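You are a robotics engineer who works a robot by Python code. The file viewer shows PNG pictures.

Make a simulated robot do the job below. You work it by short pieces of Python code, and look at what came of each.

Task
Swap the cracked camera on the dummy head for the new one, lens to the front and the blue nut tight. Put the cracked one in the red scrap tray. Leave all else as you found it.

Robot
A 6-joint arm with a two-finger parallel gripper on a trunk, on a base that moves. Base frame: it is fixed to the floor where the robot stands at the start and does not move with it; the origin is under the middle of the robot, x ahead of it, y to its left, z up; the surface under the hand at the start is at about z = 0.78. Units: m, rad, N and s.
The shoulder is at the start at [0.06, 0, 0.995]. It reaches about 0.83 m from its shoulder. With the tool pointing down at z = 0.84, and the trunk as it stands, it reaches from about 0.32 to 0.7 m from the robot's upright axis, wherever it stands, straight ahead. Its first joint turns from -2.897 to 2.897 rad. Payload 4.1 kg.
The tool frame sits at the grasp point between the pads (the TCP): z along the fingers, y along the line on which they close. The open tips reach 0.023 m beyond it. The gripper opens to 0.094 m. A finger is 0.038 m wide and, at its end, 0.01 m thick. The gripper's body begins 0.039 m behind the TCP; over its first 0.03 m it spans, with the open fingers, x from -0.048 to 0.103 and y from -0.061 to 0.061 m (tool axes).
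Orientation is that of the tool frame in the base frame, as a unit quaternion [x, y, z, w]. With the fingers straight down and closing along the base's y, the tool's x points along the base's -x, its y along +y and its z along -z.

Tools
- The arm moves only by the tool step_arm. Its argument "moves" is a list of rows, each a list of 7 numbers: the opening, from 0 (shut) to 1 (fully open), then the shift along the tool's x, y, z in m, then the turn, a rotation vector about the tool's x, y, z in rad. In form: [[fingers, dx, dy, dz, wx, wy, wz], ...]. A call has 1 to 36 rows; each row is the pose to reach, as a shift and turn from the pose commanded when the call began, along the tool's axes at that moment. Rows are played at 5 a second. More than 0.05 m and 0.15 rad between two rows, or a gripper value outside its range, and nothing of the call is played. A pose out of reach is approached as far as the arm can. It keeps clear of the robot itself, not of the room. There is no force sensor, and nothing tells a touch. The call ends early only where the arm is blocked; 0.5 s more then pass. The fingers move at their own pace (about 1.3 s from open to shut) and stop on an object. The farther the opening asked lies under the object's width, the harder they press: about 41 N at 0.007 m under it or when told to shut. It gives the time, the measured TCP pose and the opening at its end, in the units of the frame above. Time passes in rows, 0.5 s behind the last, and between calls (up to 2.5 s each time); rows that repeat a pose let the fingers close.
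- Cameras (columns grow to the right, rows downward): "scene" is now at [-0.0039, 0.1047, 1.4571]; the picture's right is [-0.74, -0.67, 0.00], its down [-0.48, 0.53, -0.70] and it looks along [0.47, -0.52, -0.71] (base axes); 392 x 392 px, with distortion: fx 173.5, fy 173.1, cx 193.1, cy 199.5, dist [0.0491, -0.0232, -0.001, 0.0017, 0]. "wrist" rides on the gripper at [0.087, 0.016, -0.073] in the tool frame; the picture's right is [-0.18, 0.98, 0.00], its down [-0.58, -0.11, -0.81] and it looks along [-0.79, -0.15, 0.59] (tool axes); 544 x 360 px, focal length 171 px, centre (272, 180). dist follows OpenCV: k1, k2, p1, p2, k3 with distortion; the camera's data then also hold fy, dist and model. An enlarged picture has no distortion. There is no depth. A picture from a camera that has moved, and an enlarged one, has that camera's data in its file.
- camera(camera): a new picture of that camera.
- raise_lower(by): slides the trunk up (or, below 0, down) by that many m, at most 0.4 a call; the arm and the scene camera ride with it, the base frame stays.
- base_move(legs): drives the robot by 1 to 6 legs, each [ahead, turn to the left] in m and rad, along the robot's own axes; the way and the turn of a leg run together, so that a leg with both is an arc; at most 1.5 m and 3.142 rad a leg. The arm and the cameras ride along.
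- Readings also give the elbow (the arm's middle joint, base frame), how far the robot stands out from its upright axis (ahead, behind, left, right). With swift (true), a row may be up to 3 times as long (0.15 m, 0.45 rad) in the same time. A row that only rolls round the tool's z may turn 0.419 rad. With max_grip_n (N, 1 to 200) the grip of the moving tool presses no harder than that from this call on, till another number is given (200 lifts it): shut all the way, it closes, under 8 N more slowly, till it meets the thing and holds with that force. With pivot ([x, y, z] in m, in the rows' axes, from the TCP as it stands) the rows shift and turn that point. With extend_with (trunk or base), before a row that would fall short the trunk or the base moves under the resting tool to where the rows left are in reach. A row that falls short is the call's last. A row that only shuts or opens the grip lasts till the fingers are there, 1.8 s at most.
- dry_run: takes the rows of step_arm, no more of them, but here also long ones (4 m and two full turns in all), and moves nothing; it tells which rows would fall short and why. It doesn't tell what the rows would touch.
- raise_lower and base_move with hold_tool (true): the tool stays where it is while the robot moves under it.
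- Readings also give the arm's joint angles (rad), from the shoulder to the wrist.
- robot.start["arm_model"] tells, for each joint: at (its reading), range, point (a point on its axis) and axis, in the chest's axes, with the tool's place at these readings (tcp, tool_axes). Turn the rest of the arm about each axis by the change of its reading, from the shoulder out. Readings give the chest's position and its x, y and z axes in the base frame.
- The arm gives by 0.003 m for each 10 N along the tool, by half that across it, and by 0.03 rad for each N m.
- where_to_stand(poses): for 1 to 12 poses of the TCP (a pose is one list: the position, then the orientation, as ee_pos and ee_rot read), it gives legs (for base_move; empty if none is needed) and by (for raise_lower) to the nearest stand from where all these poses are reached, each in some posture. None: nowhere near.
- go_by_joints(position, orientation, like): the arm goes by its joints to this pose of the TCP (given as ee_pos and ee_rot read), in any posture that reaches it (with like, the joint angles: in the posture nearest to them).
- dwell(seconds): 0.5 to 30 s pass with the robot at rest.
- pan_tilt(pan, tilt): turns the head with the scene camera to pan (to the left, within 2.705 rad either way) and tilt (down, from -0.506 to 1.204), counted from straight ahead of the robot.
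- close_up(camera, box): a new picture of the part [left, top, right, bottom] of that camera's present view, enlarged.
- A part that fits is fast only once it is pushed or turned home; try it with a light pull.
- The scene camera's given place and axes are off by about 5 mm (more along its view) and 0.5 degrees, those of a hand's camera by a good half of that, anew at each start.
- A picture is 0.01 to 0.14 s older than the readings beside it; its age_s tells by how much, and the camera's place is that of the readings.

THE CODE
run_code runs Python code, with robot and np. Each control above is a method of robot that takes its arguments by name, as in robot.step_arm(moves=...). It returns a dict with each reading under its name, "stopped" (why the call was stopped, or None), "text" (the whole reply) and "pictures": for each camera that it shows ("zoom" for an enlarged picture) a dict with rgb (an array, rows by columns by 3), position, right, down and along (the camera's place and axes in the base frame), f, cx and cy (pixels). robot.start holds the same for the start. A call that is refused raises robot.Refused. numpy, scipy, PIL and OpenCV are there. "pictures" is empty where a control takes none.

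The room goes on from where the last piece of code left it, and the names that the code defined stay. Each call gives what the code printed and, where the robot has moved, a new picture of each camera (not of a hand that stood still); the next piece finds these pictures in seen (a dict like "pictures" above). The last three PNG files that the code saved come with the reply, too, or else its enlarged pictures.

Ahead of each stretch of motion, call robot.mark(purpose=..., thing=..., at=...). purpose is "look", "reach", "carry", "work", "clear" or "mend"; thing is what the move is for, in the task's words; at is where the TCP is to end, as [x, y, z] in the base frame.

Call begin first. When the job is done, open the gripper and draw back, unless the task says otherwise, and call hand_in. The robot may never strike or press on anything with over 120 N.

Request:
begin()

```text
The code runs in /workdir/runs/start0.
clock: 0.0
ee_pos: [0.3173, -0.1769, 1.1962]
ee_rot: [0.0, 1.0, 0.0, 0.0]
finger_gap: 0.0943
joint angles: [0.602, -0.178, 0.0, 1.662, 0.0, 1.658, -0.602]
elbow: [0.0475, 0.0126, 1.3081]
trunk travel left (down, up): [-0.425, 0.165]
robot x, y, heading: [0.0003, 0.0013, 0.008]
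stands out: [0.369, 0.255, 0.268, 0.268]
chest position: [-0.0, 0.0006, 0.9949]
chest axes: [[1.0, 0.0, 0.0], [0.0, 1.0, 0.0], [0.0, 0.0, 1.0]]
head pan, tilt: [-0.833, 0.794]
at 0 s; pictures: scene, wrist
```

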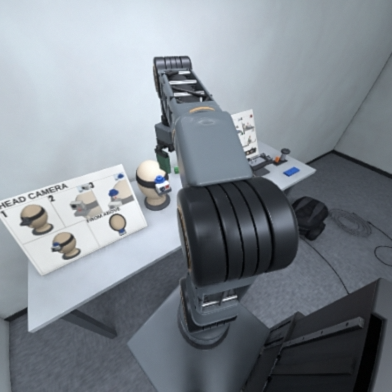

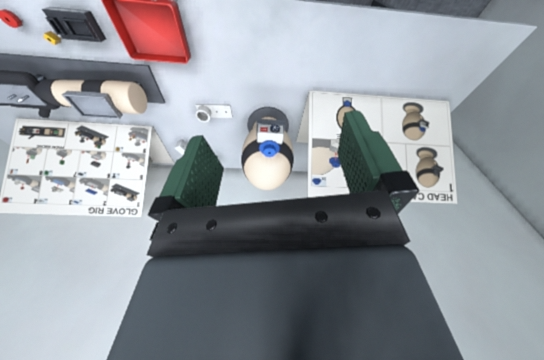

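```python
print(robot.start.keys())
print(robot.start['arm_model'])
for k,v in robot.start['pictures'].items():
    print(k,{a:b for a,b in v.items() if a!='rgb'})
from PIL import Image
def save(p,name,scale=1):
    im=Image.fromarray(p['rgb'] if isinstance(p,dict) else p)
    if scale!=1: im=im.resize((int(im.width*scale),int(im.height*scale)),Image.LANCZOS)
    im.save(name)
r=robot.close_up(camera='scene',box=[0,155,150,285]); save(r['pictures']['zoom'],'a.png'); print(r['text'])
r=robot.close_up(camera='scene',box=[125,145,195,215]); save(r['pictures']['zoom'],'b.png')
r=robot.close_up(camera='wrist',box=[180,90,310,200]); save(r['pictures']['zoom'],'c.png'); print(r['text'])
```

```text
dict_keys(['stopped', 'text', 'clock', 'ee_pos', 'ee_rot', 'finger_gap', 'joint angles', 'elbow', 'trunk travel left (down, up)', 'robot x, y, heading', 'stands out', 'chest position', 'chest axes', 'head pan, tilt', 'pictures', 'arm_model'])
{'at': [0.60284, -0.17802, 0.0, 1.6619, 0.0, 1.65771, -0.60284], 'range': [[-2.86234, 2.86234], [-1.46608, 2.05949], [0.0, 0.0], [0.03491, 2.56563], [-2.86234, 2.86234], [-2.00713, 2.00713], [-3.00197, 3.00197]], 'point': [[0.06, 0.0, -0.1608], [0.06, 0.0, 0.0001], [0.0464, 0.0094, 0.0922], [0.0439, 0.0111, 0.3137], [0.1297, -0.048, 0.3592], [0.3177, -0.1774, 0.3791], [0.3177, -0.1774, 0.3091]], 'axis': [[0.0, 0.0, -1.0], [0.567, 0.8237, 0.0], [0.0, 0.0, 0.0], [0.567, 0.8237, 0.0], [0.8206, -0.5649, 0.0868], [0.567, 0.8237, 0.0], [0.0, -0.0001, -1.0]], 'slides': [False, False, False, False, False, False, False], 'tcp': [0.3177, -0.1774, 0.2021], 'tool_axes': [[-1.0, 0.0001, 0.0], [0.0001, 1.0, -0.0001], [0.0, -0.0001, -1.0]]}
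scene {'position': array([-0.0039,  0.1047,  1.4571]), 'right': array([-0.7393, -0.6734,  0.    ]), 'down': array([-0.4805,  0.5276, -0.7006]), 'along': array([ 0.4717, -0.518 , -0.7136]), 'f': 173.5, 'cx': 193.1, 'cy': 199.5, 'fy': 173.1, 'dist': array([ 0.0491, -0.0232, -0.001 ,  0.0017,  0.    ]), 'model': 'radial', 'age_s': 0.029}
wrist {'position': array([ 0.2307, -0.1592,  1.2699]), 'right': array([ 1.841e-01,  9.829e-01, -8.000e-04]), 'down': array([ 0.5816, -0.1082,  0.8062]), 'along': array([ 0.7923, -0.1489, -0.5916]), 'f': 171.2, 'cx': 272.0, 'cy': 180.0, 'age_s': 0.026}
2.66 times; it has an f, cx and cy of its own
3.27 times; it has an f, cx and cy of its own
at 0 s; pictures: a.png, b.png, c.png
```

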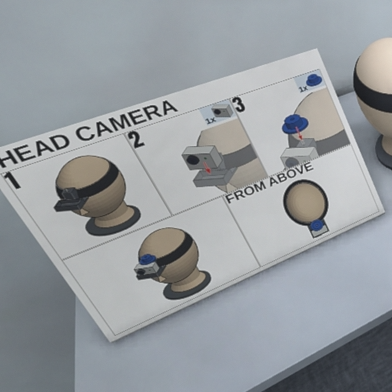

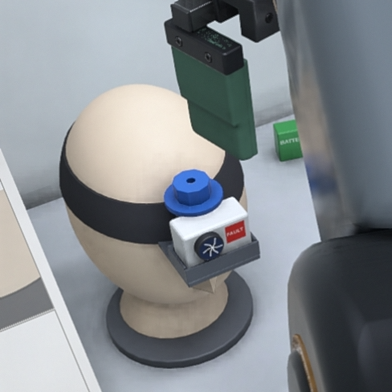

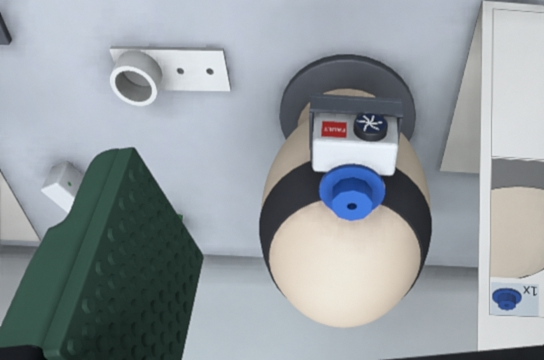

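```python
r=robot.close_up(camera='scene',box=[50,175,100,225]); save(r['pictures']['zoom'],'a.png',2)
r=robot.close_up(camera='scene',box=[88,170,138,220]); save(r['pictures']['zoom'],'b.png',2)
r=robot.close_up(camera='scene',box=[5,185,70,250]); save(r['pictures']['zoom'],'c.png',2)
```

```text
at 0 s; pictures: a.png, b.png, c.png
```

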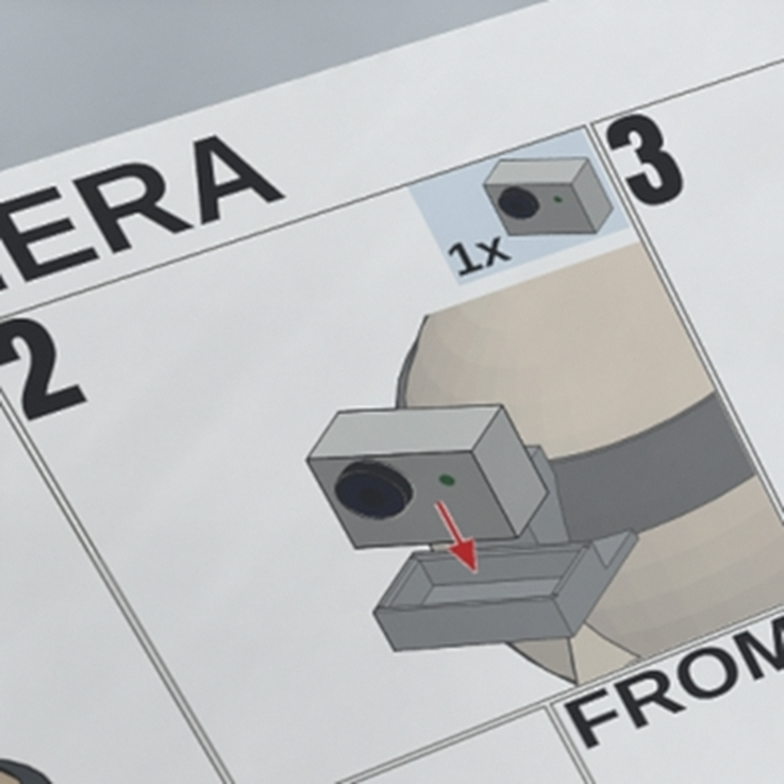

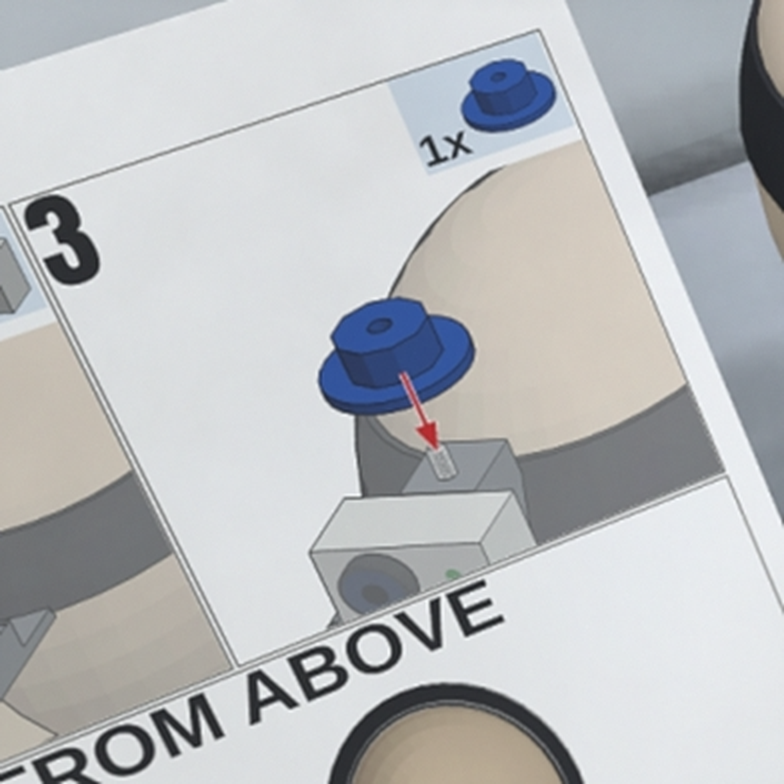

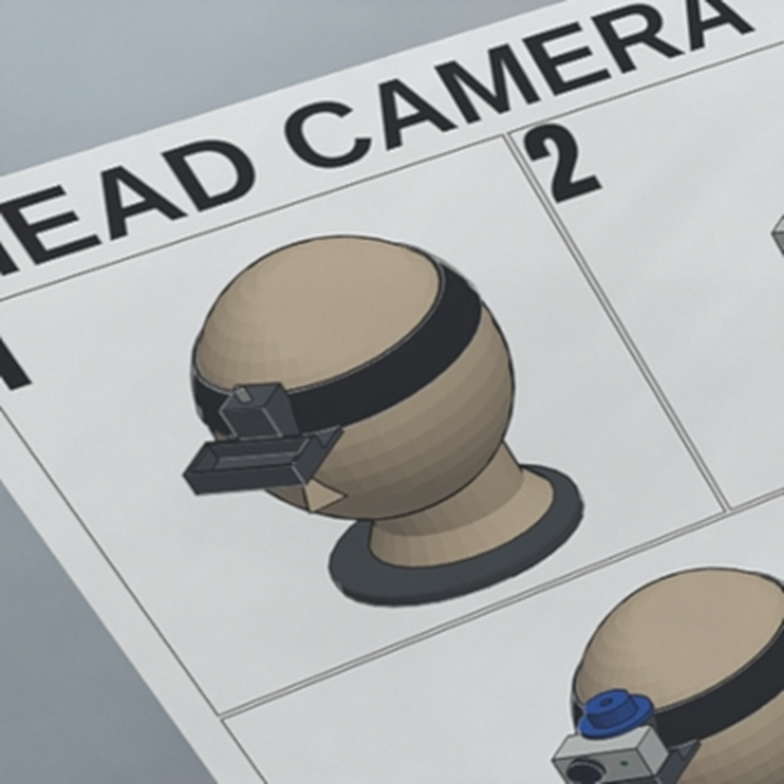

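```python
r=robot.close_up(camera='scene',box=[40,215,100,275]); save(r['pictures']['zoom'],'a.png',2)
r=robot.close_up(camera='wrist',box=[0,0,260,172]); save(r['pictures']['zoom'],'b.png',2)
r=robot.close_up(camera='wrist',box=[290,85,470,210]); save(np.rot90(r['pictures']['zoom']['rgb'],2).copy(),'c.png',2)
```

```text
at 0 s; pictures: a.png, b.png, c.png
```

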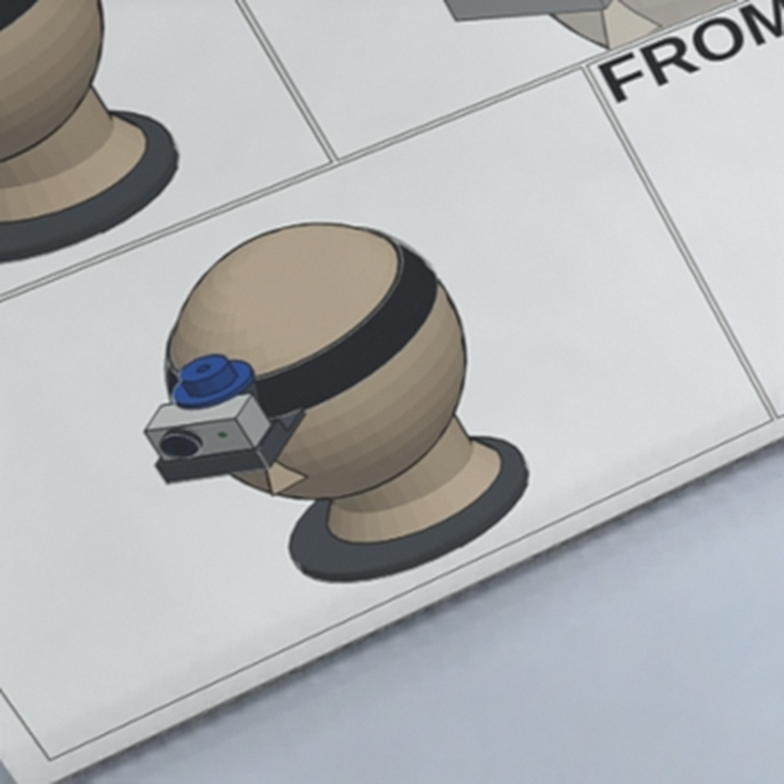

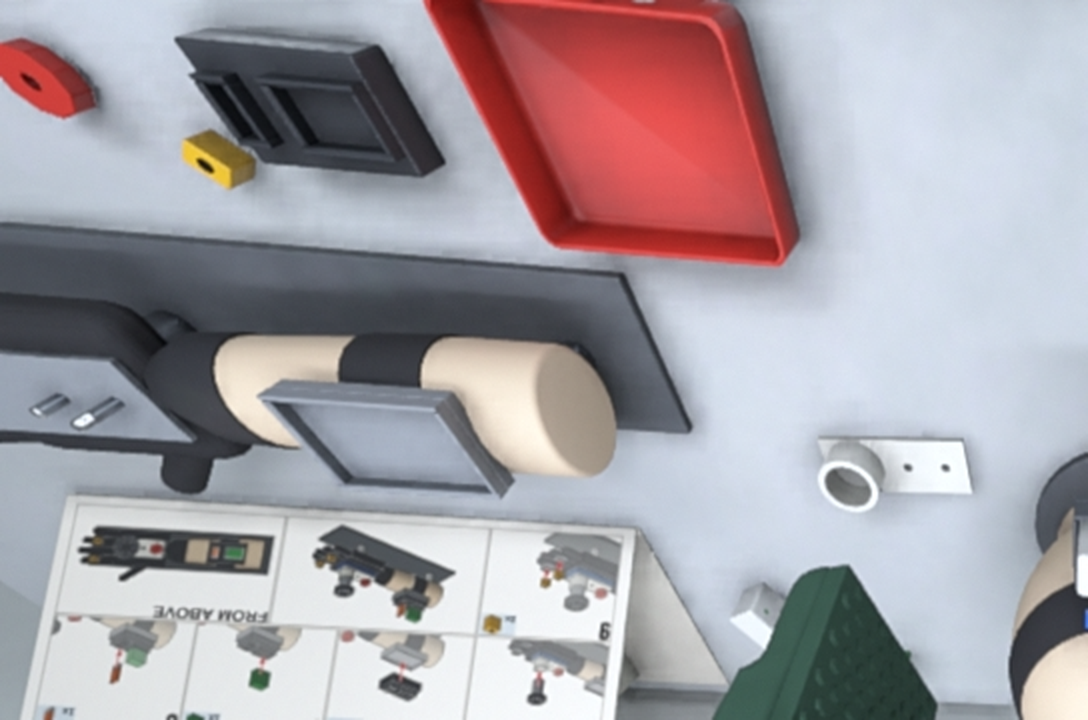

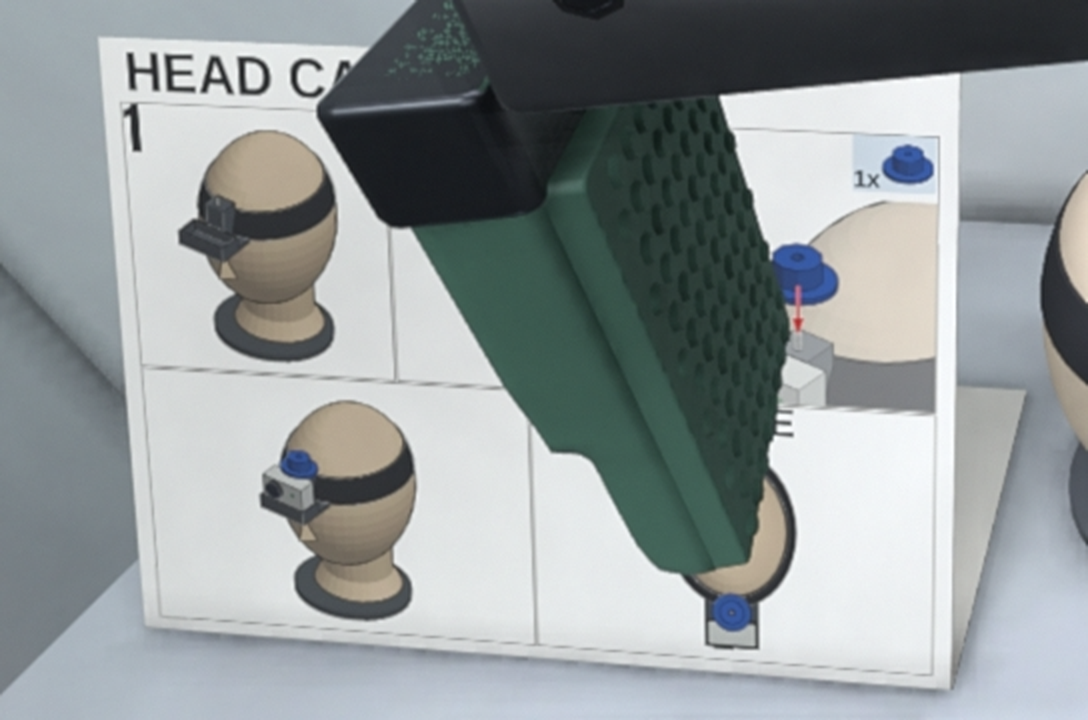

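```python
r=robot.close_up(camera='wrist',box=[155,120,235,173]); save(r['pictures']['zoom'],'a.png',2)
r=robot.close_up(camera='wrist',box=[228,105,318,165]); zw=r['pictures']['zoom']; save(zw,'b.png',2)
r=robot.close_up(camera='scene',box=[240,125,320,205]); save(r['pictures']['zoom'],'c.png',2)
```

```text
at 0 s; pictures: a.png, b.png, c.png
```

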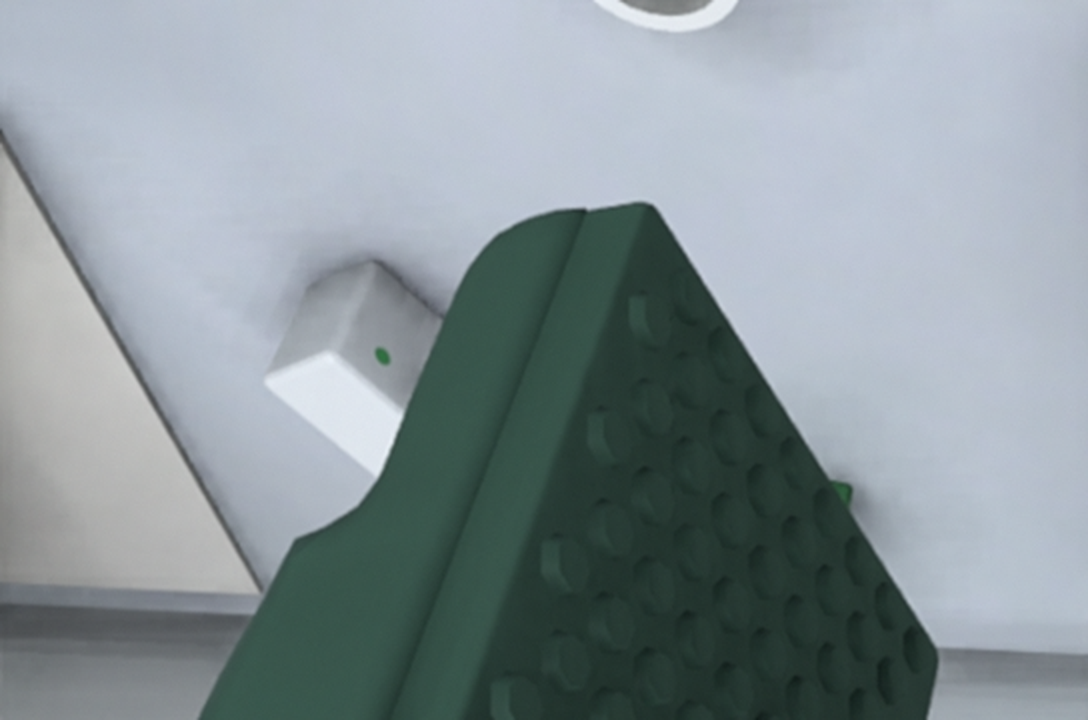

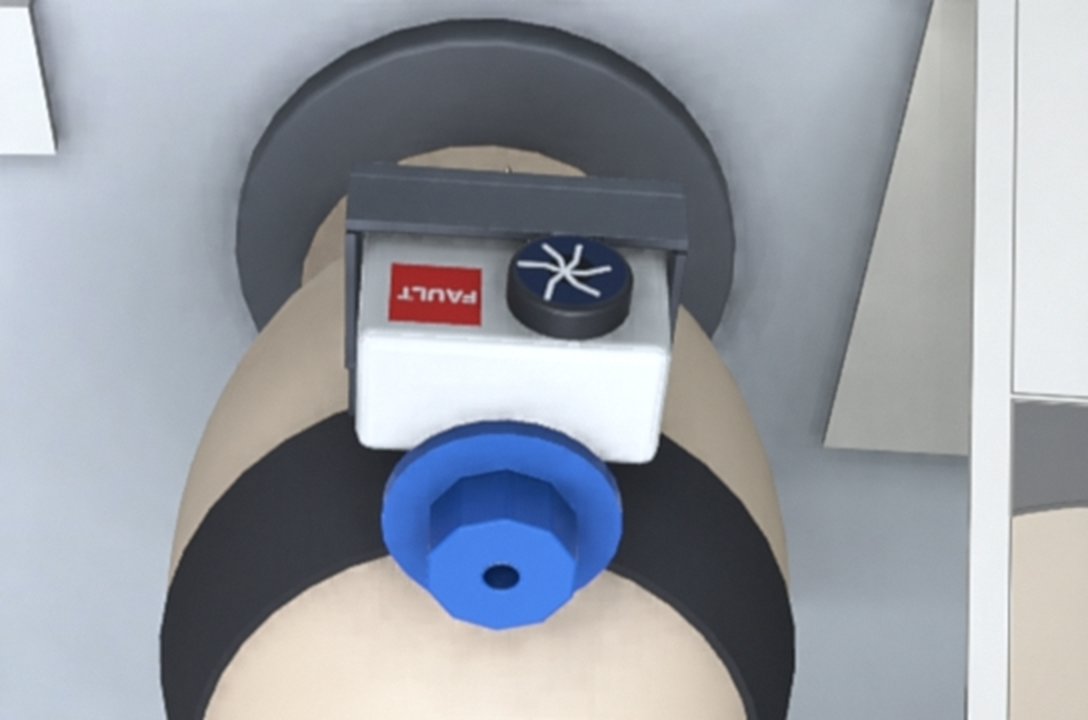

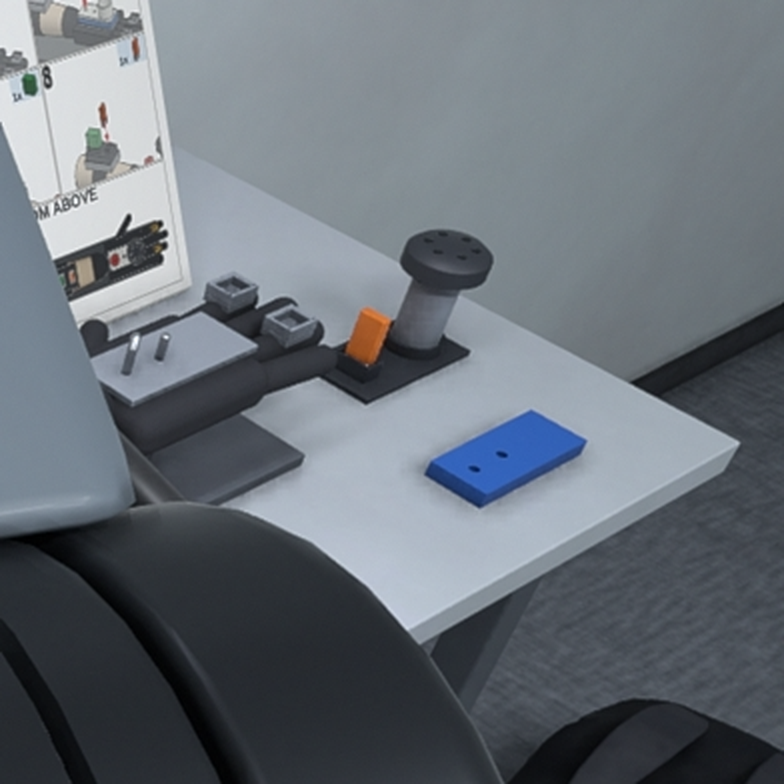

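```python
import cv2
from scipy.spatial.transform import Rotation as Rot
from scipy.optimize import least_squares
np.set_printoptions(precision=4,suppress=True)
def ray(p,u,v):
    fy=p.get('fy',p['f'])
    if 'dist' in p and p['dist'] is not None and np.any(p['dist']):
        K=np.array([[p['f'],0,p['cx']],[0,fy,p['cy']],[0,0,1.]])
        x,y=cv2.undistortPoints(np.array([[[u,v]]],float),K,np.array(p['dist']))[0,0]
    else:
        x,y=(u-p['cx'])/p['f'],(v-p['cy'])/fy
    d=np.array(p['along'])+x*np.array(p['right'])+y*np.array(p['down'])
    return np.array(p['position']),d/np.linalg.norm(d)
def proj(p,X):
    X=np.atleast_2d(X)-p['position']
    c=np.c_[X@p['right'],X@p['down'],X@p['along']]
    fy=p.get('fy',p['f'])
    if 'dist' in p and p['dist'] is not None and np.any(p['dist']):
        K=np.array([[p['f'],0,p['cx']],[0,fy,p['cy']],[0,0,1.]])
        return cv2.projectPoints(c,np.zeros(3),np.zeros(3),K,np.array(p['dist']))[0][:,0]
    return np.c_[p['cx']+p['f']*c[:,0]/c[:,2],p['cy']+fy*c[:,1]/c[:,2]]
def onz(p,u,v,z):
    o,d=ray(p,u,v); return o+d*(z-o[2])/d[2]
def tri(*obs):
    A=np.zeros((3,3));b=np.zeros(3);rs=[ray(*o) for o in obs]
    for o,d in rs:
        M=np.eye(3)-np.outer(d,d);A+=M;b+=M@o
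    X=np.linalg.solve(A,b)
    return X,[round(float(np.linalg.norm(np.cross(X-o,d))),4) for o,d in rs]
def zoom(cam,box,name=None,s=2):
    z=robot.close_up(camera=cam,box=[int(b) for b in box])['pictures']['zoom']
    if name: save(z,name,s)
    return z
zs=zoom('scene',[140,160,180,200],'a.png',2.5)
print({k:v for k,v in zs.items() if k!='rgb'},zs['rgb'].shape)
print({k:v for k,v in zw.items() if k!='rgb'},zw['rgb'].shape)
W0=robot.start['pictures']['wrist'];S0=robot.start['pictures']['scene']
```

```text
{'position': array([-0.0039,  0.1047,  1.4571]), 'right': array([-0.7393, -0.6734,  0.    ]), 'down': array([-0.4805,  0.5276, -0.7006]), 'along': array([ 0.4717, -0.518 , -0.7136]), 'f': 1700.0, 'cx': 519.5, 'cy': 386.8, 'age_s': 0.029} (392, 392, 3)
{'position': array([ 0.2307, -0.1592,  1.2699]), 'right': array([ 0.1841,  0.9829, -0.0008]), 'down': array([ 0.5816, -0.1082,  0.8062]), 'along': array([ 0.7923, -0.1489, -0.5916]), 'f': 1027.5, 'cx': 266.0, 'cy': 450.0, 'age_s': 0.026} (360, 544, 3)
at 0 s; pictures: a.png
```

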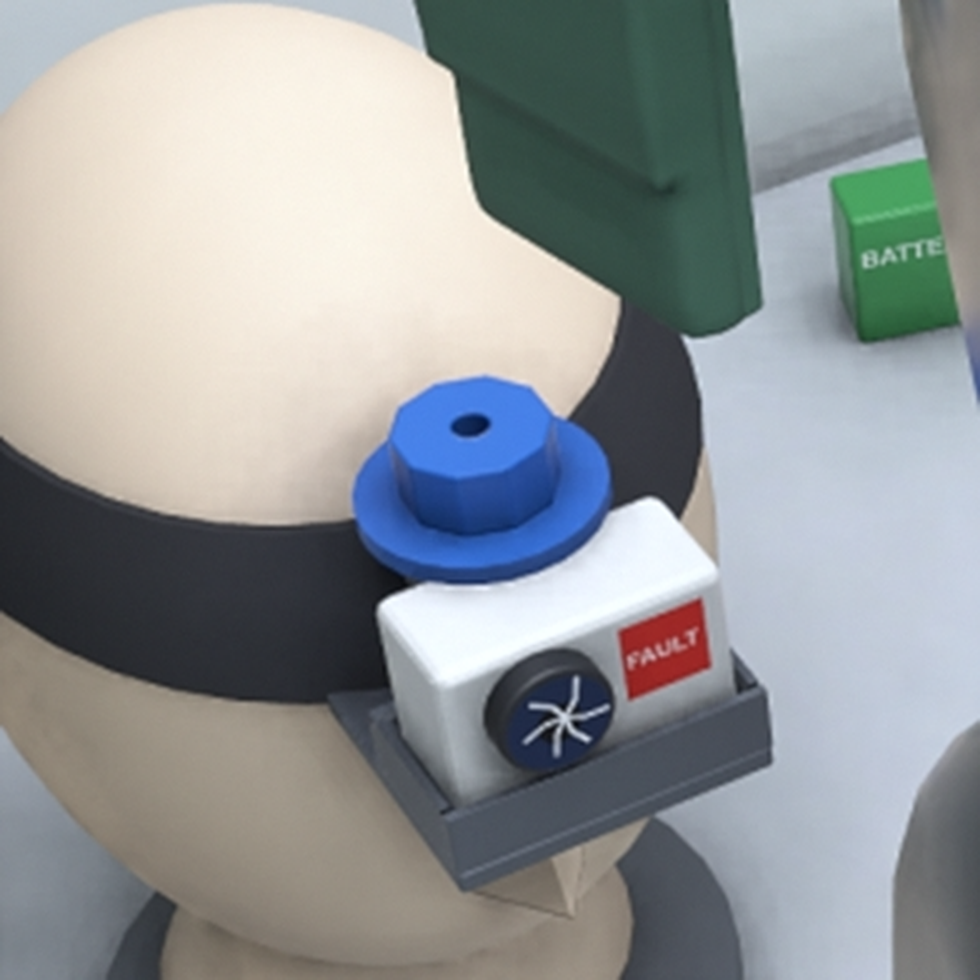

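```python
pts={'nut top':((470,424),(501,576)),
'crack':((565,719),(566,271)),
'cam top front L(+y)':((440,680),(668,350)),
'cam top front R(-y)':((719,570),(360,333)),
'cam top back L':((378,605),(657,462)),
'cam top back R':((655,496),(360,445)),
'tray front top L':((447,821),(688,250)),
'tray front top R':((766,693),(346,232)),
'tray front bot L':((463,890),(684,185)),
'tray front bot R':((773,760),(352,166)),
'fault TL':((619,629),(481,325)),
'fault TR':((702,599),(389,320)),
'fault BL':((630,701),(482,269)),
'fault BR':((711,667),(393,264)),
}
for k,(a,b) in pts.items():
    print(k,*tri((zs,a[0]/2.5,a[1]/2.5),(zw,b[0]/2,b[1]/2)))
for k,uv in {'newcam':(181,146),'tray1':(104,0),'tray2':(176,1),'tray3':(190,61),'tray4':(132,59),'plate':(213,112),'tableedge':(380,8),'tablecorner':(535,27),'headbase':(268,122),'card':(311,91),'card2':(449,100)}.items():
    print(k,onz(W0,*uv,0.78))
```

```text
nut top [ 0.465  -0.2088  1.0268] [0.0013, 0.0013]
crack [ 0.43   -0.1924  0.9953] [0.0025, 0.0025]
cam top front L(+y) [ 0.4396 -0.1774  1.0073] [0.0017, 0.0017]
cam top front R(-y) [ 0.4258 -0.2241  1.009 ] [0.0021, 0.0021]
cam top back L [ 0.461  -0.1821  1.0081] [0.0021, 0.0021]
cam top back R [ 0.447  -0.2294  1.0098] [0.0021, 0.0021]
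tray front top L [ 0.4412 -0.1737  0.9789] [0.0029, 0.0029]
tray front top R [ 0.4257 -0.229   0.98  ] [0.0038, 0.0038]
tray front bot L [ 0.4397 -0.1734  0.9637] [0.0025, 0.0025]
tray front bot R [ 0.424  -0.228   0.9657] [0.0031, 0.0031]
fault TL [ 0.4302 -0.2059  1.0056] [0.0022, 0.0022]
fault TR [ 0.4263 -0.22    1.0054] [0.0026, 0.0026]
fault BL [ 0.4316 -0.2066  0.9888] [0.0027, 0.0027]
fault BR [ 0.4272 -0.2204  0.9899] [0.0028, 0.0028]
newcam [ 0.6082 -0.583   0.78  ]
tray1 [ 0.2307 -0.4997  0.78  ]
tray2 [ 0.2584 -0.3597  0.78  ]
tray3 [ 0.3583 -0.3908  0.78  ]
tray4 [ 0.3281 -0.529   0.78  ]
plate [ 0.4983 -0.3982  0.78  ]
tableedge [0.344  0.0434 0.78  ]
tablecorner [0.4379 0.3846 0.78  ]
headbase [ 0.5655 -0.2358  0.78  ]
card [ 0.4885 -0.0956  0.78  ]
card2 [0.59   0.3048 0.78  ]
at 0 s; pictures: none, as the robot has not moved
```

```python
z1=zoom('scene',[120,185,180,245],'a.png',2)
z2=zoom('wrist',[225,80,345,200],'b.png',2)
z3=zoom('scene',[0,200,392,392],'c.png',2)
print(z1['rgb'].shape,z2['rgb'].shape,z3['rgb'].shape)
```

```text
(392, 392, 3) (360, 544, 3) (392, 392, 3)
at 0 s; pictures: a.png, b.png, c.png
```

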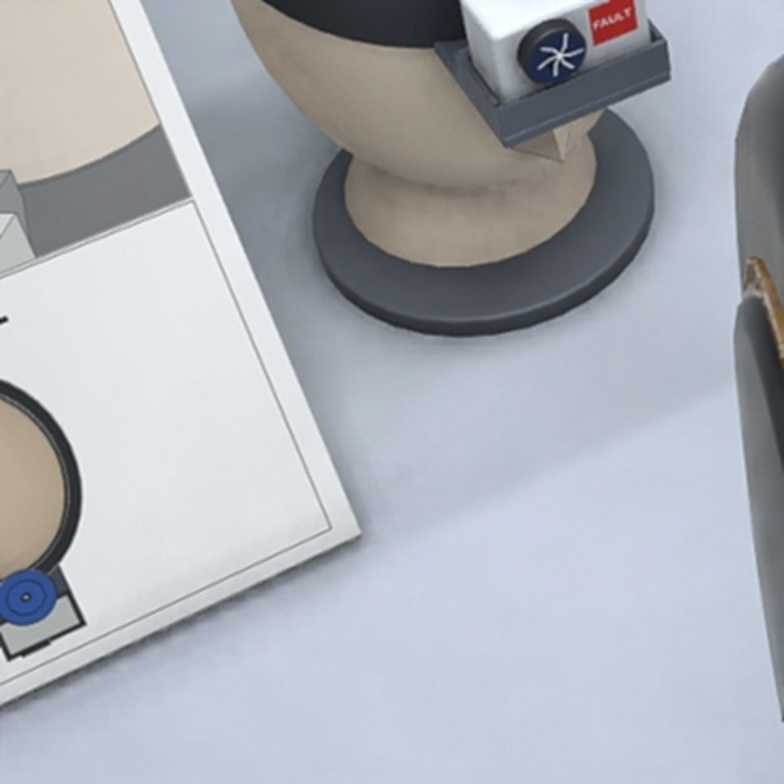

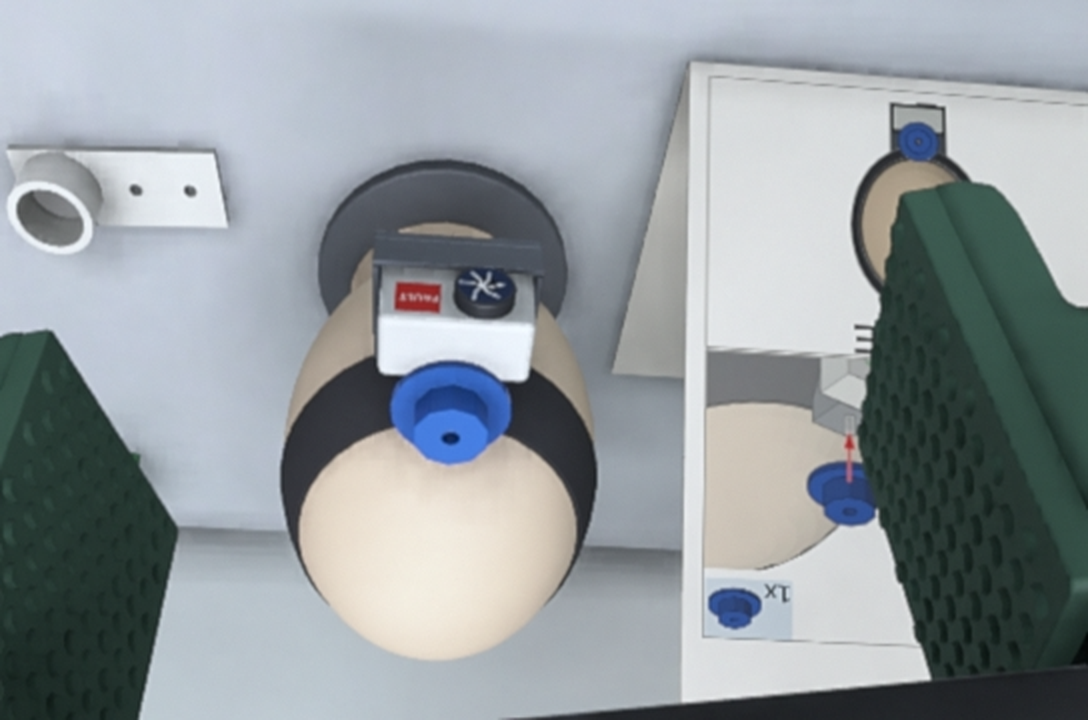

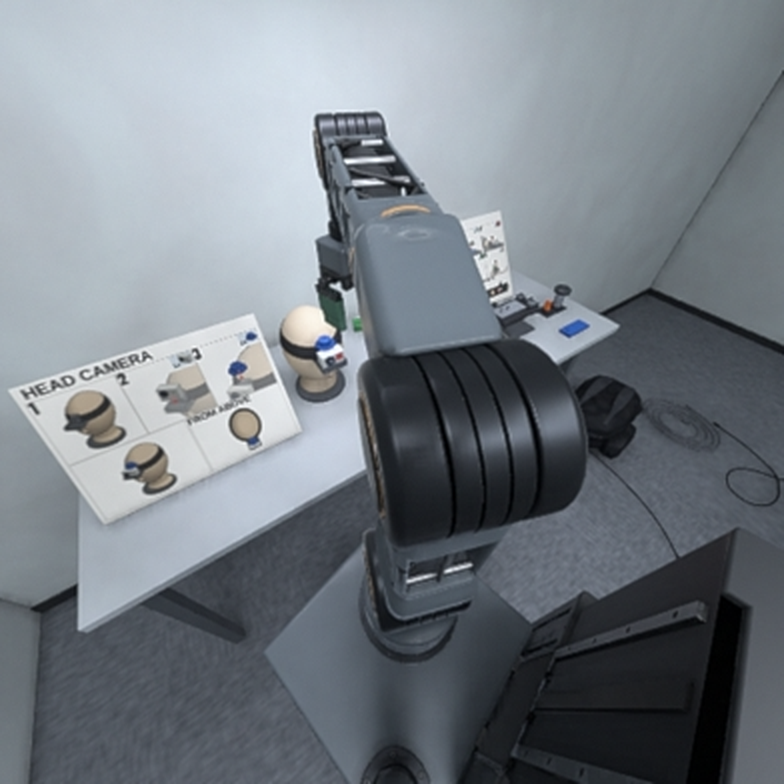

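```python
print('card corner',tri((z1,360/2,535/2),(z2,691/2,63/2)))
print('card inner corner',tri((z1,330/2,528/2),(z2,710/2,78/2)))
print('card nut',tri((z1,26/2,597/2),(z2,917/2,141/2)))
for z in (0.3,0.6,0.7,0.75,0.8): print('platform corner',z,onz(S0,133,325,z),onz(S0,180,273,z))
for k,uv in {'table FL':(39,314),'table edge':(181,236),'table FR':(309,162),'leg foot':(120,320)}.items():
    print(k,onz(S0,*uv,0.78),onz(S0,*uv,0))
za=zoom('wrist',[155,120,235,173])
for k,uv,z in [('top c1',(265,380),.82),('top c2',(330,352),.82),('top e1',(400,415),.82),('top e2',(378,478),.82),('bot2',(372,261),.78),('bot1',(308,288),.78),('bot e',(443,316),.78)]:
    print(k,onz(za,uv[0]/2,uv[1]/2,z))
def down_q(yaw):
    # yaw: direction (base) in which the hand camera looks horizontally (= -tool x)
    return Rot.from_euler('z',yaw)*Rot.from_quat([0,1,0,0])
yawH=np.radians(-16)
P=[[0.465,-0.209,1.04,*down_q(yawH).as_quat()],[0.465,-0.209,1.10,*down_q(yawH).as_quat()],[0.61,-0.58,0.82,*down_q(-0.8).as_quat()],[0.30,-0.44,0.83,*down_q(-0.8).as_quat()],[0.43,-0.28,0.81,*down_q(yawH).as_quat()]]
print(robot.where_to_stand(poses=[list(map(float,p)) for p in P]))
```

```text
card corner (array([ 0.472 , -0.1036,  0.8015]), [0.0029, 0.0029])
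card inner corner (array([ 0.4766, -0.0961,  0.8089]), [0.0027, 0.0027])
card nut (array([ 0.5141, -0.006 ,  0.8269]), [0.0017, 0.0017])
platform corner 0.3 [0.3603 0.188  0.3   ] [ 0.3684 -0.176   0.3   ]
platform corner 0.6 [0.2659 0.1664 0.6   ] [ 0.2719 -0.1032  0.6   ]
platform corner 0.7 [0.2344 0.1592 0.7   ] [ 0.2397 -0.0789  0.7   ]
platform corner 0.75 [0.2187 0.1556 0.75  ] [ 0.2236 -0.0668  0.75  ]
platform corner 0.8 [0.2029 0.152  0.8   ] [ 0.2075 -0.0547  0.8   ]
table FL [0.4623 0.3431 0.78  ] [0.9994 0.6176 0.    ]
table edge [ 0.328  -0.1783  0.78  ] [ 0.7103 -0.5044  0.    ]
table FR [ 0.1041 -1.177   0.78  ] [ 0.2286 -2.6536  0.    ]
leg foot [0.2514 0.1739 0.78  ] [0.5454 0.2535 0.    ]
top c1 [ 0.5816 -0.5767  0.82  ]
top c2 [ 0.576  -0.5541  0.82  ]
top e1 [ 0.5994 -0.5495  0.82  ]
top e2 [ 0.6197 -0.5693  0.82  ]
bot2 [ 0.5794 -0.5581  0.78  ]
bot1 [ 0.5847 -0.5809  0.78  ]
bot e [ 0.6005 -0.5505  0.78  ]
{'stopped': None, 'text': 'legs: [[0.0, -0.785], [0.2121, 0.0], [0.0, 0.785]]\nby: -0.1', 'legs': [[0.0, -0.785], [0.2121, 0.0], [0.0, 0.785]], 'by': -0.1, 'pictures': {}}
at 0 s; pictures: scene, wrist, 018_zoom.png
```

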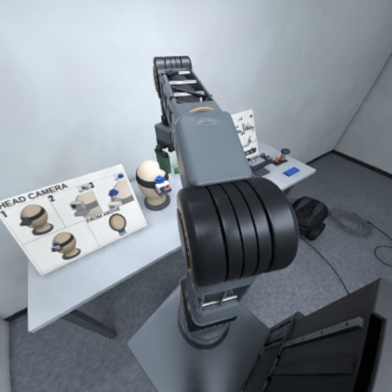

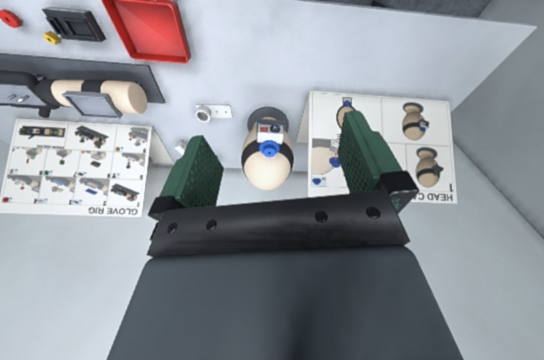

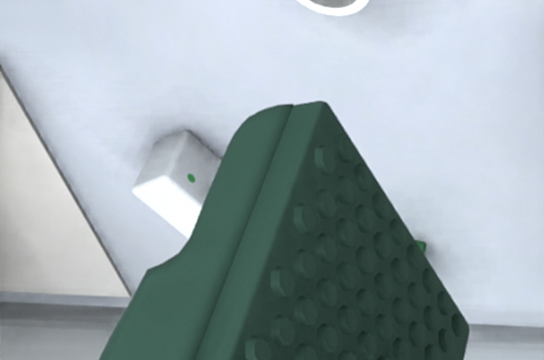

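```python
for z in (0.3,0.6,0.7,0.75,0.8): print('platform corner',z,onz(z3,133,325,z),onz(z3,180,273,z))
for k,uv in {'table FL':(39,314),'table edge':(181,235),'table FR':(309,162),'leg foot':(120,320)}.items():
    print(k,onz(z3,*uv,0.78),onz(z3,*uv,0))
z4=zoom('scene',[10,305,60,355],'a.png',2)
z5=zoom('wrist',[470,0,544,50],'b.png',2)
z6=zoom('scene',[110,260,290,392],'c.png',2)
```

```text
platform corner 0.3 [0.3172 0.2478 0.3   ] [ 0.3195 -0.1102  0.3   ]
platform corner 0.6 [0.234  0.2107 0.6   ] [ 0.2357 -0.0545  0.6   ]
platform corner 0.7 [0.2062 0.1983 0.7   ] [ 0.2077 -0.0359  0.7   ]
platform corner 0.75 [0.1923 0.1922 0.75  ] [ 0.1937 -0.0266  0.75  ]
platform corner 0.8 [0.1785 0.186  0.8   ] [ 0.1798 -0.0173  0.8   ]
table FL [0.4379 0.3814 0.78  ] [0.9469 0.7001 0.    ]
table edge [ 0.2982 -0.1371  0.78  ] [ 0.6462 -0.4156  0.    ]
table FR [ 0.046  -1.1186  0.78  ] [ 0.1035 -2.5278  0.    ]
leg foot [0.226  0.2096 0.78  ] [0.4909 0.3305 0.    ]
at 0 s; pictures: a.png, b.png, c.png
```

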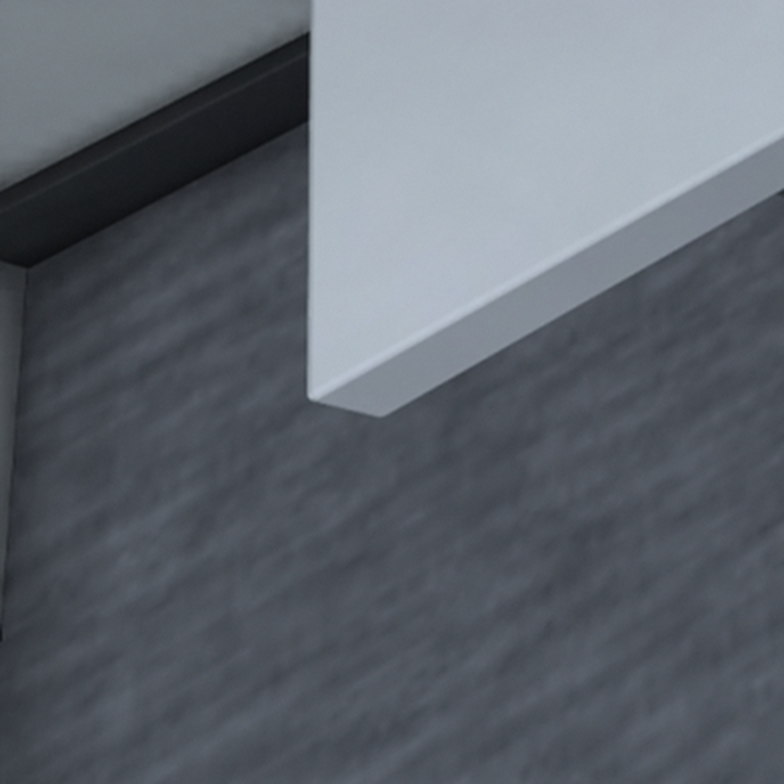

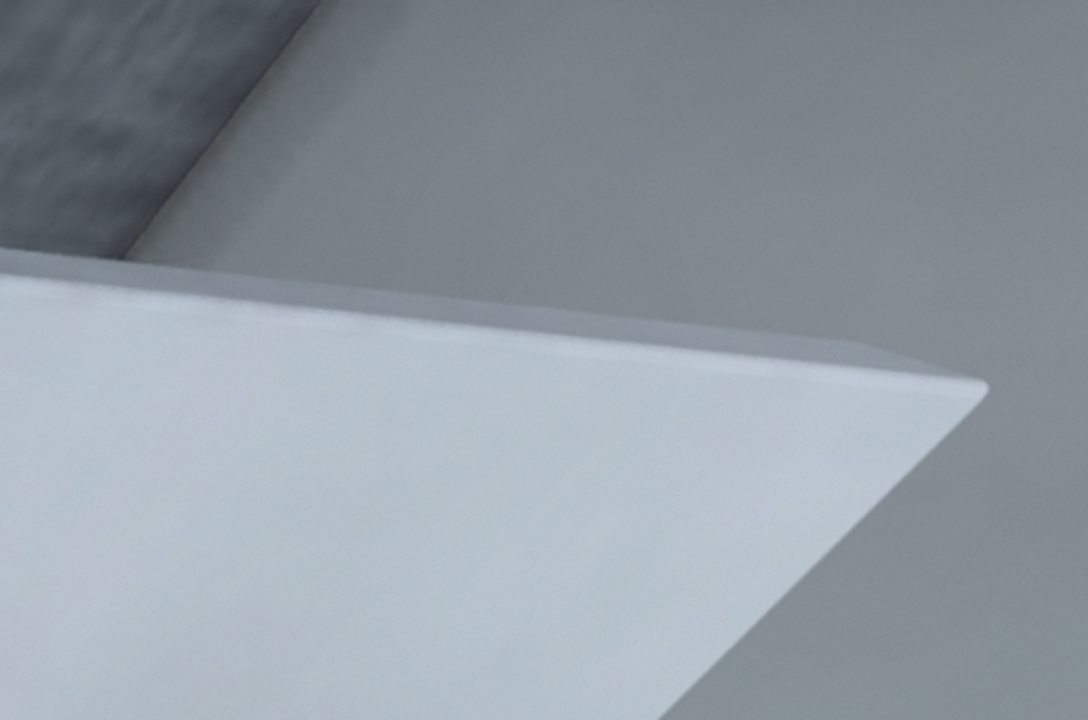

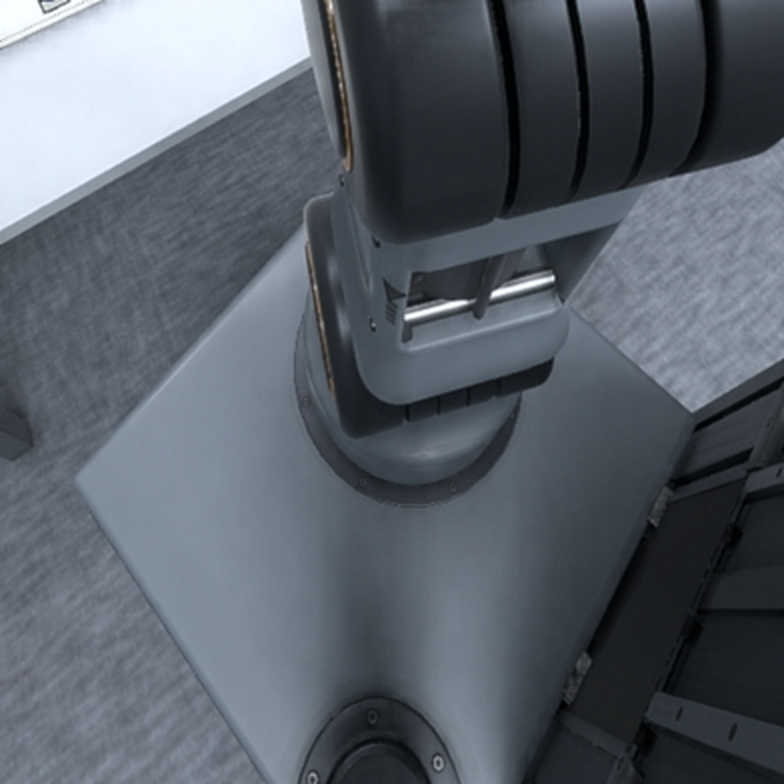

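```python
zh=zoom('scene',[128,150,188,210],'a.png',2)
print('card top corner',tri((z3,253/2,314/2),(W0,308,197)))
for z in (0.8,0.82,0.834,0.86):
    print(z,'flange c',onz(z6,408/2,385/2,z),'corner',onz(z6,77/2,482/2,z),'rear right',onz(z6,693/2,415/2,z),'mast',onz(z6,380/2,775/2,z))
```

```text
card top corner (array([ 0.6055, -0.1395,  1.0551]), [0.0009, 0.0009])
0.8 flange c [ 0.0487 -0.0004  0.8   ] corner [0.1769 0.1892 0.8   ] rear right [-0.1098 -0.1211  0.8   ] mast [-0.0552  0.1474  0.8   ]
0.82 flange c [0.0471 0.0028 0.82  ] corner [0.1714 0.1866 0.82  ] rear right [-0.1066 -0.1142  0.82  ] mast [-0.0536  0.1461  0.82  ]
0.834 flange c [0.046 0.005 0.834] corner [0.1675 0.1848 0.834 ] rear right [-0.1043 -0.1094  0.834 ] mast [-0.0525  0.1452  0.834 ]
0.86 flange c [0.0439 0.0092 0.86  ] corner [0.1604 0.1815 0.86  ] rear right [-0.1001 -0.1005  0.86  ] mast [-0.0505  0.1435  0.86  ]
at 0 s; pictures: a.png
```

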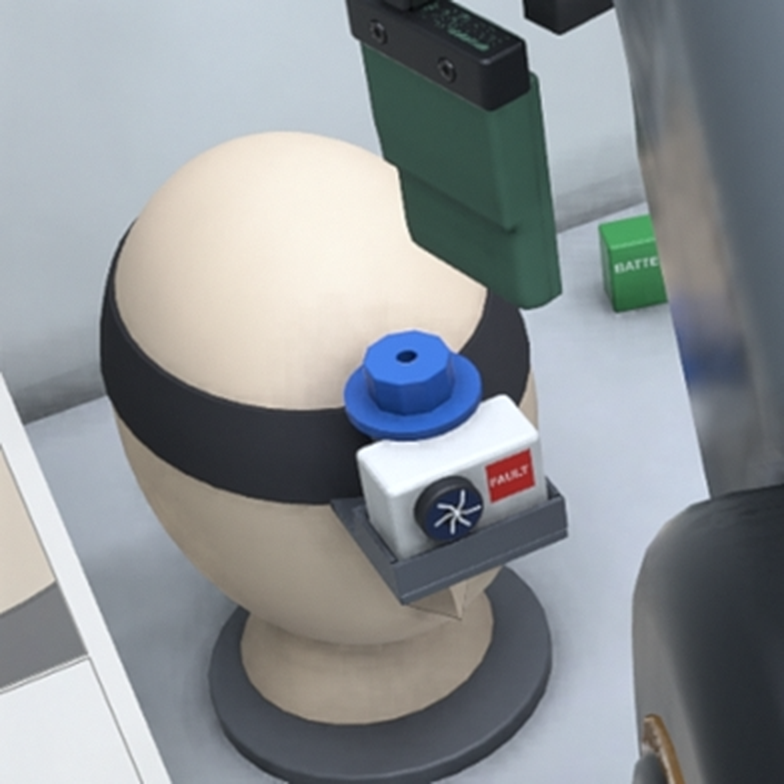

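```python
sil=[(zh,p) for p in [(280,131),(230,138),(180,165),(150,195),(135,220),(330,138),(383,163),(115,410),(135,470),(170,535),(210,585),(245,610),(300,638),(538,400)]]+[(z2,p) for p in [(437,660),(390,650),(350,628),(318,598),(490,648),(530,622),(556,598),(287,432),(300,370),(330,312),(592,430),(575,365),(545,312)]]
Rh=Rot.from_euler('z',-15.6,degrees=True).as_matrix()
def res(x):
    out=[]
    for p,(a,b) in sil:
        o,d=ray(p,a/2,b/2); o=Rh.T@(o-x[:3])/x[3:]; d=Rh.T@d/x[3:]; d/=np.linalg.norm(d)
        out.append((np.linalg.norm(np.cross(o,d))-1)*0.08)
    return out
s=least_squares(res,[0.55,-0.23,0.95,.09,.07,.1]); print(s.x,np.abs(s.fun).max())
c=Rh.T@(s.x[:3]-[0.465,-0.2088,0]); print('centre rel nut',c)
for z in (0.98,1.0,1.012,1.02,1.03,1.04):
    k=1-((z-c[2])/s.x[5])**2
    print(z, c[0]-s.x[3]*np.sqrt(max(k,0)))
print('base disc', [onz(z2,a/2,b/2,0.79) for a,b in [(319,265),(567,272),(443,166)]])
AM=robot.start['arm_model']
def fk(q):
    T=np.eye(4)
    for i in range(7):
        if i==2: continue
        a=np.array(AM['axis'][i]);a=a/np.linalg.norm(a);p=np.array(AM['point'][i])
        R=Rot.from_rotvec(a*(q[i]-AM['at'][i])).as_matrix()
        M=np.eye(4);M[:3,:3]=R;M[:3,3]=p-R@p;T=T@M
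    M=np.eye(4);M[:3,:3]=np.array(AM['tool_axes']).T;M[:3,3]=AM['tcp']
    return T@M
def ik(pos,R,base=(0,0,0),cz=0.995,q0=None):
    B=Rot.from_euler('z',base[2]).as_matrix()
    p=B.T@(np.array(pos)-[base[0],base[1],cz]);Rm=B.T@R.as_matrix()
    idx=[0,1,3,4,5,6];lo=np.array(AM['range'])[idx,0];hi=np.array(AM['range'])[idx,1]
    def f(x):
        q=np.zeros(7);q[idx]=x;T=fk(q)
        return np.r_[T[:3,3]-p,0.2*Rot.from_matrix(Rm.T@T[:3,:3]).as_rotvec()]
    s=least_squares(f,np.array(AM['at'] if q0 is None else q0)[idx],bounds=(lo,hi))
    return s.x,np.linalg.norm(s.fun)
U=np.array([np.cos(np.radians(-15.4)),np.sin(np.radians(-15.4))]);V=np.array([-U[1],U[0]])
for (uc,vc,h) in [(0.09,-0.17,0),(0.075,-0.17,-15),(0.075,-0.2,-15),(0.05,-0.2,-45),(0.05,-0.25,-45)]:
    b=(*(uc*U+vc*V),np.radians(h-15.4)); print(uc,vc,h,np.array(b))
    for n,p,y in [('nut',[0.465,-0.209,1.04],-16),('new',[0.60,-0.562,0.815],-79),('new up',[0.60,-0.562,0.88],-79),('tray',[0.31,-0.45,0.81],-60),('park',[0.41,-0.29,0.81],-16)]:
        print('  ',n,*ik(p,down_q(np.radians(y)),b))
```

```text
[ 0.5576 -0.2337  0.9444  0.0823  0.0693  0.0963] 0.004761180932536195
centre rel nut [0.0959 0.001  0.9444]
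0.98 0.01937177325789599
1.0 0.028652846499117562
1.012 0.03724177144636093
1.02 0.04488198259661124
1.03 0.05816862385657141
1.04 0.08602736552396693
base disc [array([ 0.5544, -0.302 ,  0.79  ]), array([ 0.5838, -0.1692,  0.79  ]), array([ 0.51  , -0.2237,  0.79  ])]
0.09 -0.17 0 [ 0.0416 -0.1878 -0.2688]
   nut [-0.2544  0.0085  1.9382  0.0001  1.195   0.2647] 2.1155024065587354e-10
   new [0.3524 1.1062 0.9042 0.0001 1.1312 0.7575] 3.447409909574669e-11
   new up [0.3524 1.016  0.8752 0.0001 1.2504 0.7575] 3.677162000656516e-11
   tray [0.5947 0.3614 2.3284 0.0002 0.4518 0.1835] 1.9160232116064755e-09
   park [0.0022 0.3581 2.3345 0.0002 0.4491 0.008 ] 2.6472526554658066e-10
0.075 -0.17 -15 [ 0.0272 -0.1838 -0.5306]
   nut [-0.544   0.072   1.8652  0.0001  1.2044  0.2925] 7.563910655025885e-08
   new [0.058  1.163  0.795  0.0001 1.1836 0.7901] 3.624095851634467e-08
   new up [0.058  1.0773 0.761  0.0001 1.3034 0.7901] 2.4955517218799076e-13
   tray [0.265  0.3736 2.3065 0.0002 0.4615 0.2514] 5.013556346585783e-11
   park [-0.3054  0.3923  2.2726  0.0002  0.4768  0.0539] 8.938862588085817e-10
0.075 -0.2 -15 [ 0.0192 -0.2127 -0.5306]
   nut [-0.6169  0.101   1.8306  0.0001  1.21    0.3654] 5.448505390942209e-13
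   new [0.0119 1.1168 0.8838 0.0001 1.141  0.8362] 4.997924618332452e-10
   new up [0.0119 1.0275 0.854  0.0001 1.2602 0.8362] 7.102339137531981e-10
   tray [0.1828 0.3461 2.3561 0.0002 0.4395 0.3335] 9.459107477798788e-09
   park [-0.3931  0.3975  2.2631  0.0002  0.481   0.1415] 2.206567866054247e-09
0.05 -0.2 -45 [-0.0049 -0.2061 -1.0542]
   nut [-1.1656  0.2484  1.643   0.0001  1.2502  0.3906] 1.239457428814852e-09
   new [-0.5684  1.3696  0.3969  0.0001  1.3751  0.8929] 2.6809451450881003e-11
   new up [-0.5684  1.3598  0.2238  0.0001  1.5569  0.8929] 0.0003520722718220668
   tray [-0.4624  0.4003  2.258   0.0002  0.4833  0.4552] 2.8042688610095485e-09
   park [-0.972   0.4867  2.0992  0.0002  0.5558  0.1968] 1.9219440988875444e-14
0.05 -0.25 -45 [-0.0182 -0.2543 -1.0542]
   nut [-1.2659  0.3148  1.5523  0.0001  1.2746  0.4908] 2.5134498921689952e-14
   new [-0.6446  1.2658  0.5971  0.0001  1.2788  0.9691] 3.2047680185420135e-12
   new up [-0.6446  1.1921  0.5444  0.0001  1.4051  0.9691] 5.5222292168436e-10
   tray [-0.6061  0.3757  2.3027  0.0002  0.4633  0.5988] 2.573878809235692e-08
   park [-1.0955  0.5121  2.0519  0.0002  0.5776  0.3203] 2.6983032488410657e-13
at 0 s; pictures: none, as the robot has not moved
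```

```python
def show(r):
    for k in ('stopped','clock','ee_pos','ee_rot','finger_gap','joint angles','robot x, y, heading','chest position','stands out'):
        if k in r: print(k,r[k])
robot.mark(purpose='reach',thing='dummy head and new camera (a stand that reaches both)',at=[0.295,-0.455,1.196])
r=robot.base_move(legs=[[0,float(np.radians(-110.4))],[0.08,0],[float(0.095*np.radians(95)),float(np.radians(95))]])
print(r['text']); last=r
```

```text
clock: 9.6
ee_pos: [0.3025, -0.4468, 1.1971]
ee_rot: [0.122, 0.993, 0.0, 0.0]
finger_gap: 0.0943
joint angles: [0.604, -0.178, 0.0, 1.662, 0.0, 1.658, -0.604]
elbow: [0.0828, -0.2002, 1.3099]
trunk travel left (down, up): [-0.425, 0.165]
robot x, y, heading: [0.0387, -0.1956, -0.247]
stands out: [0.369, 0.264, 0.268, 0.268]
chest position: [0.0386, -0.1985, 0.9946]
chest axes: [[0.9704, -0.2415, 0.0], [0.2415, 0.9704, 0.0], [0.0, 0.0, 1.0]]
head pan, tilt: [-0.833, 0.794]
at 10 s; pictures: scene, wrist
```

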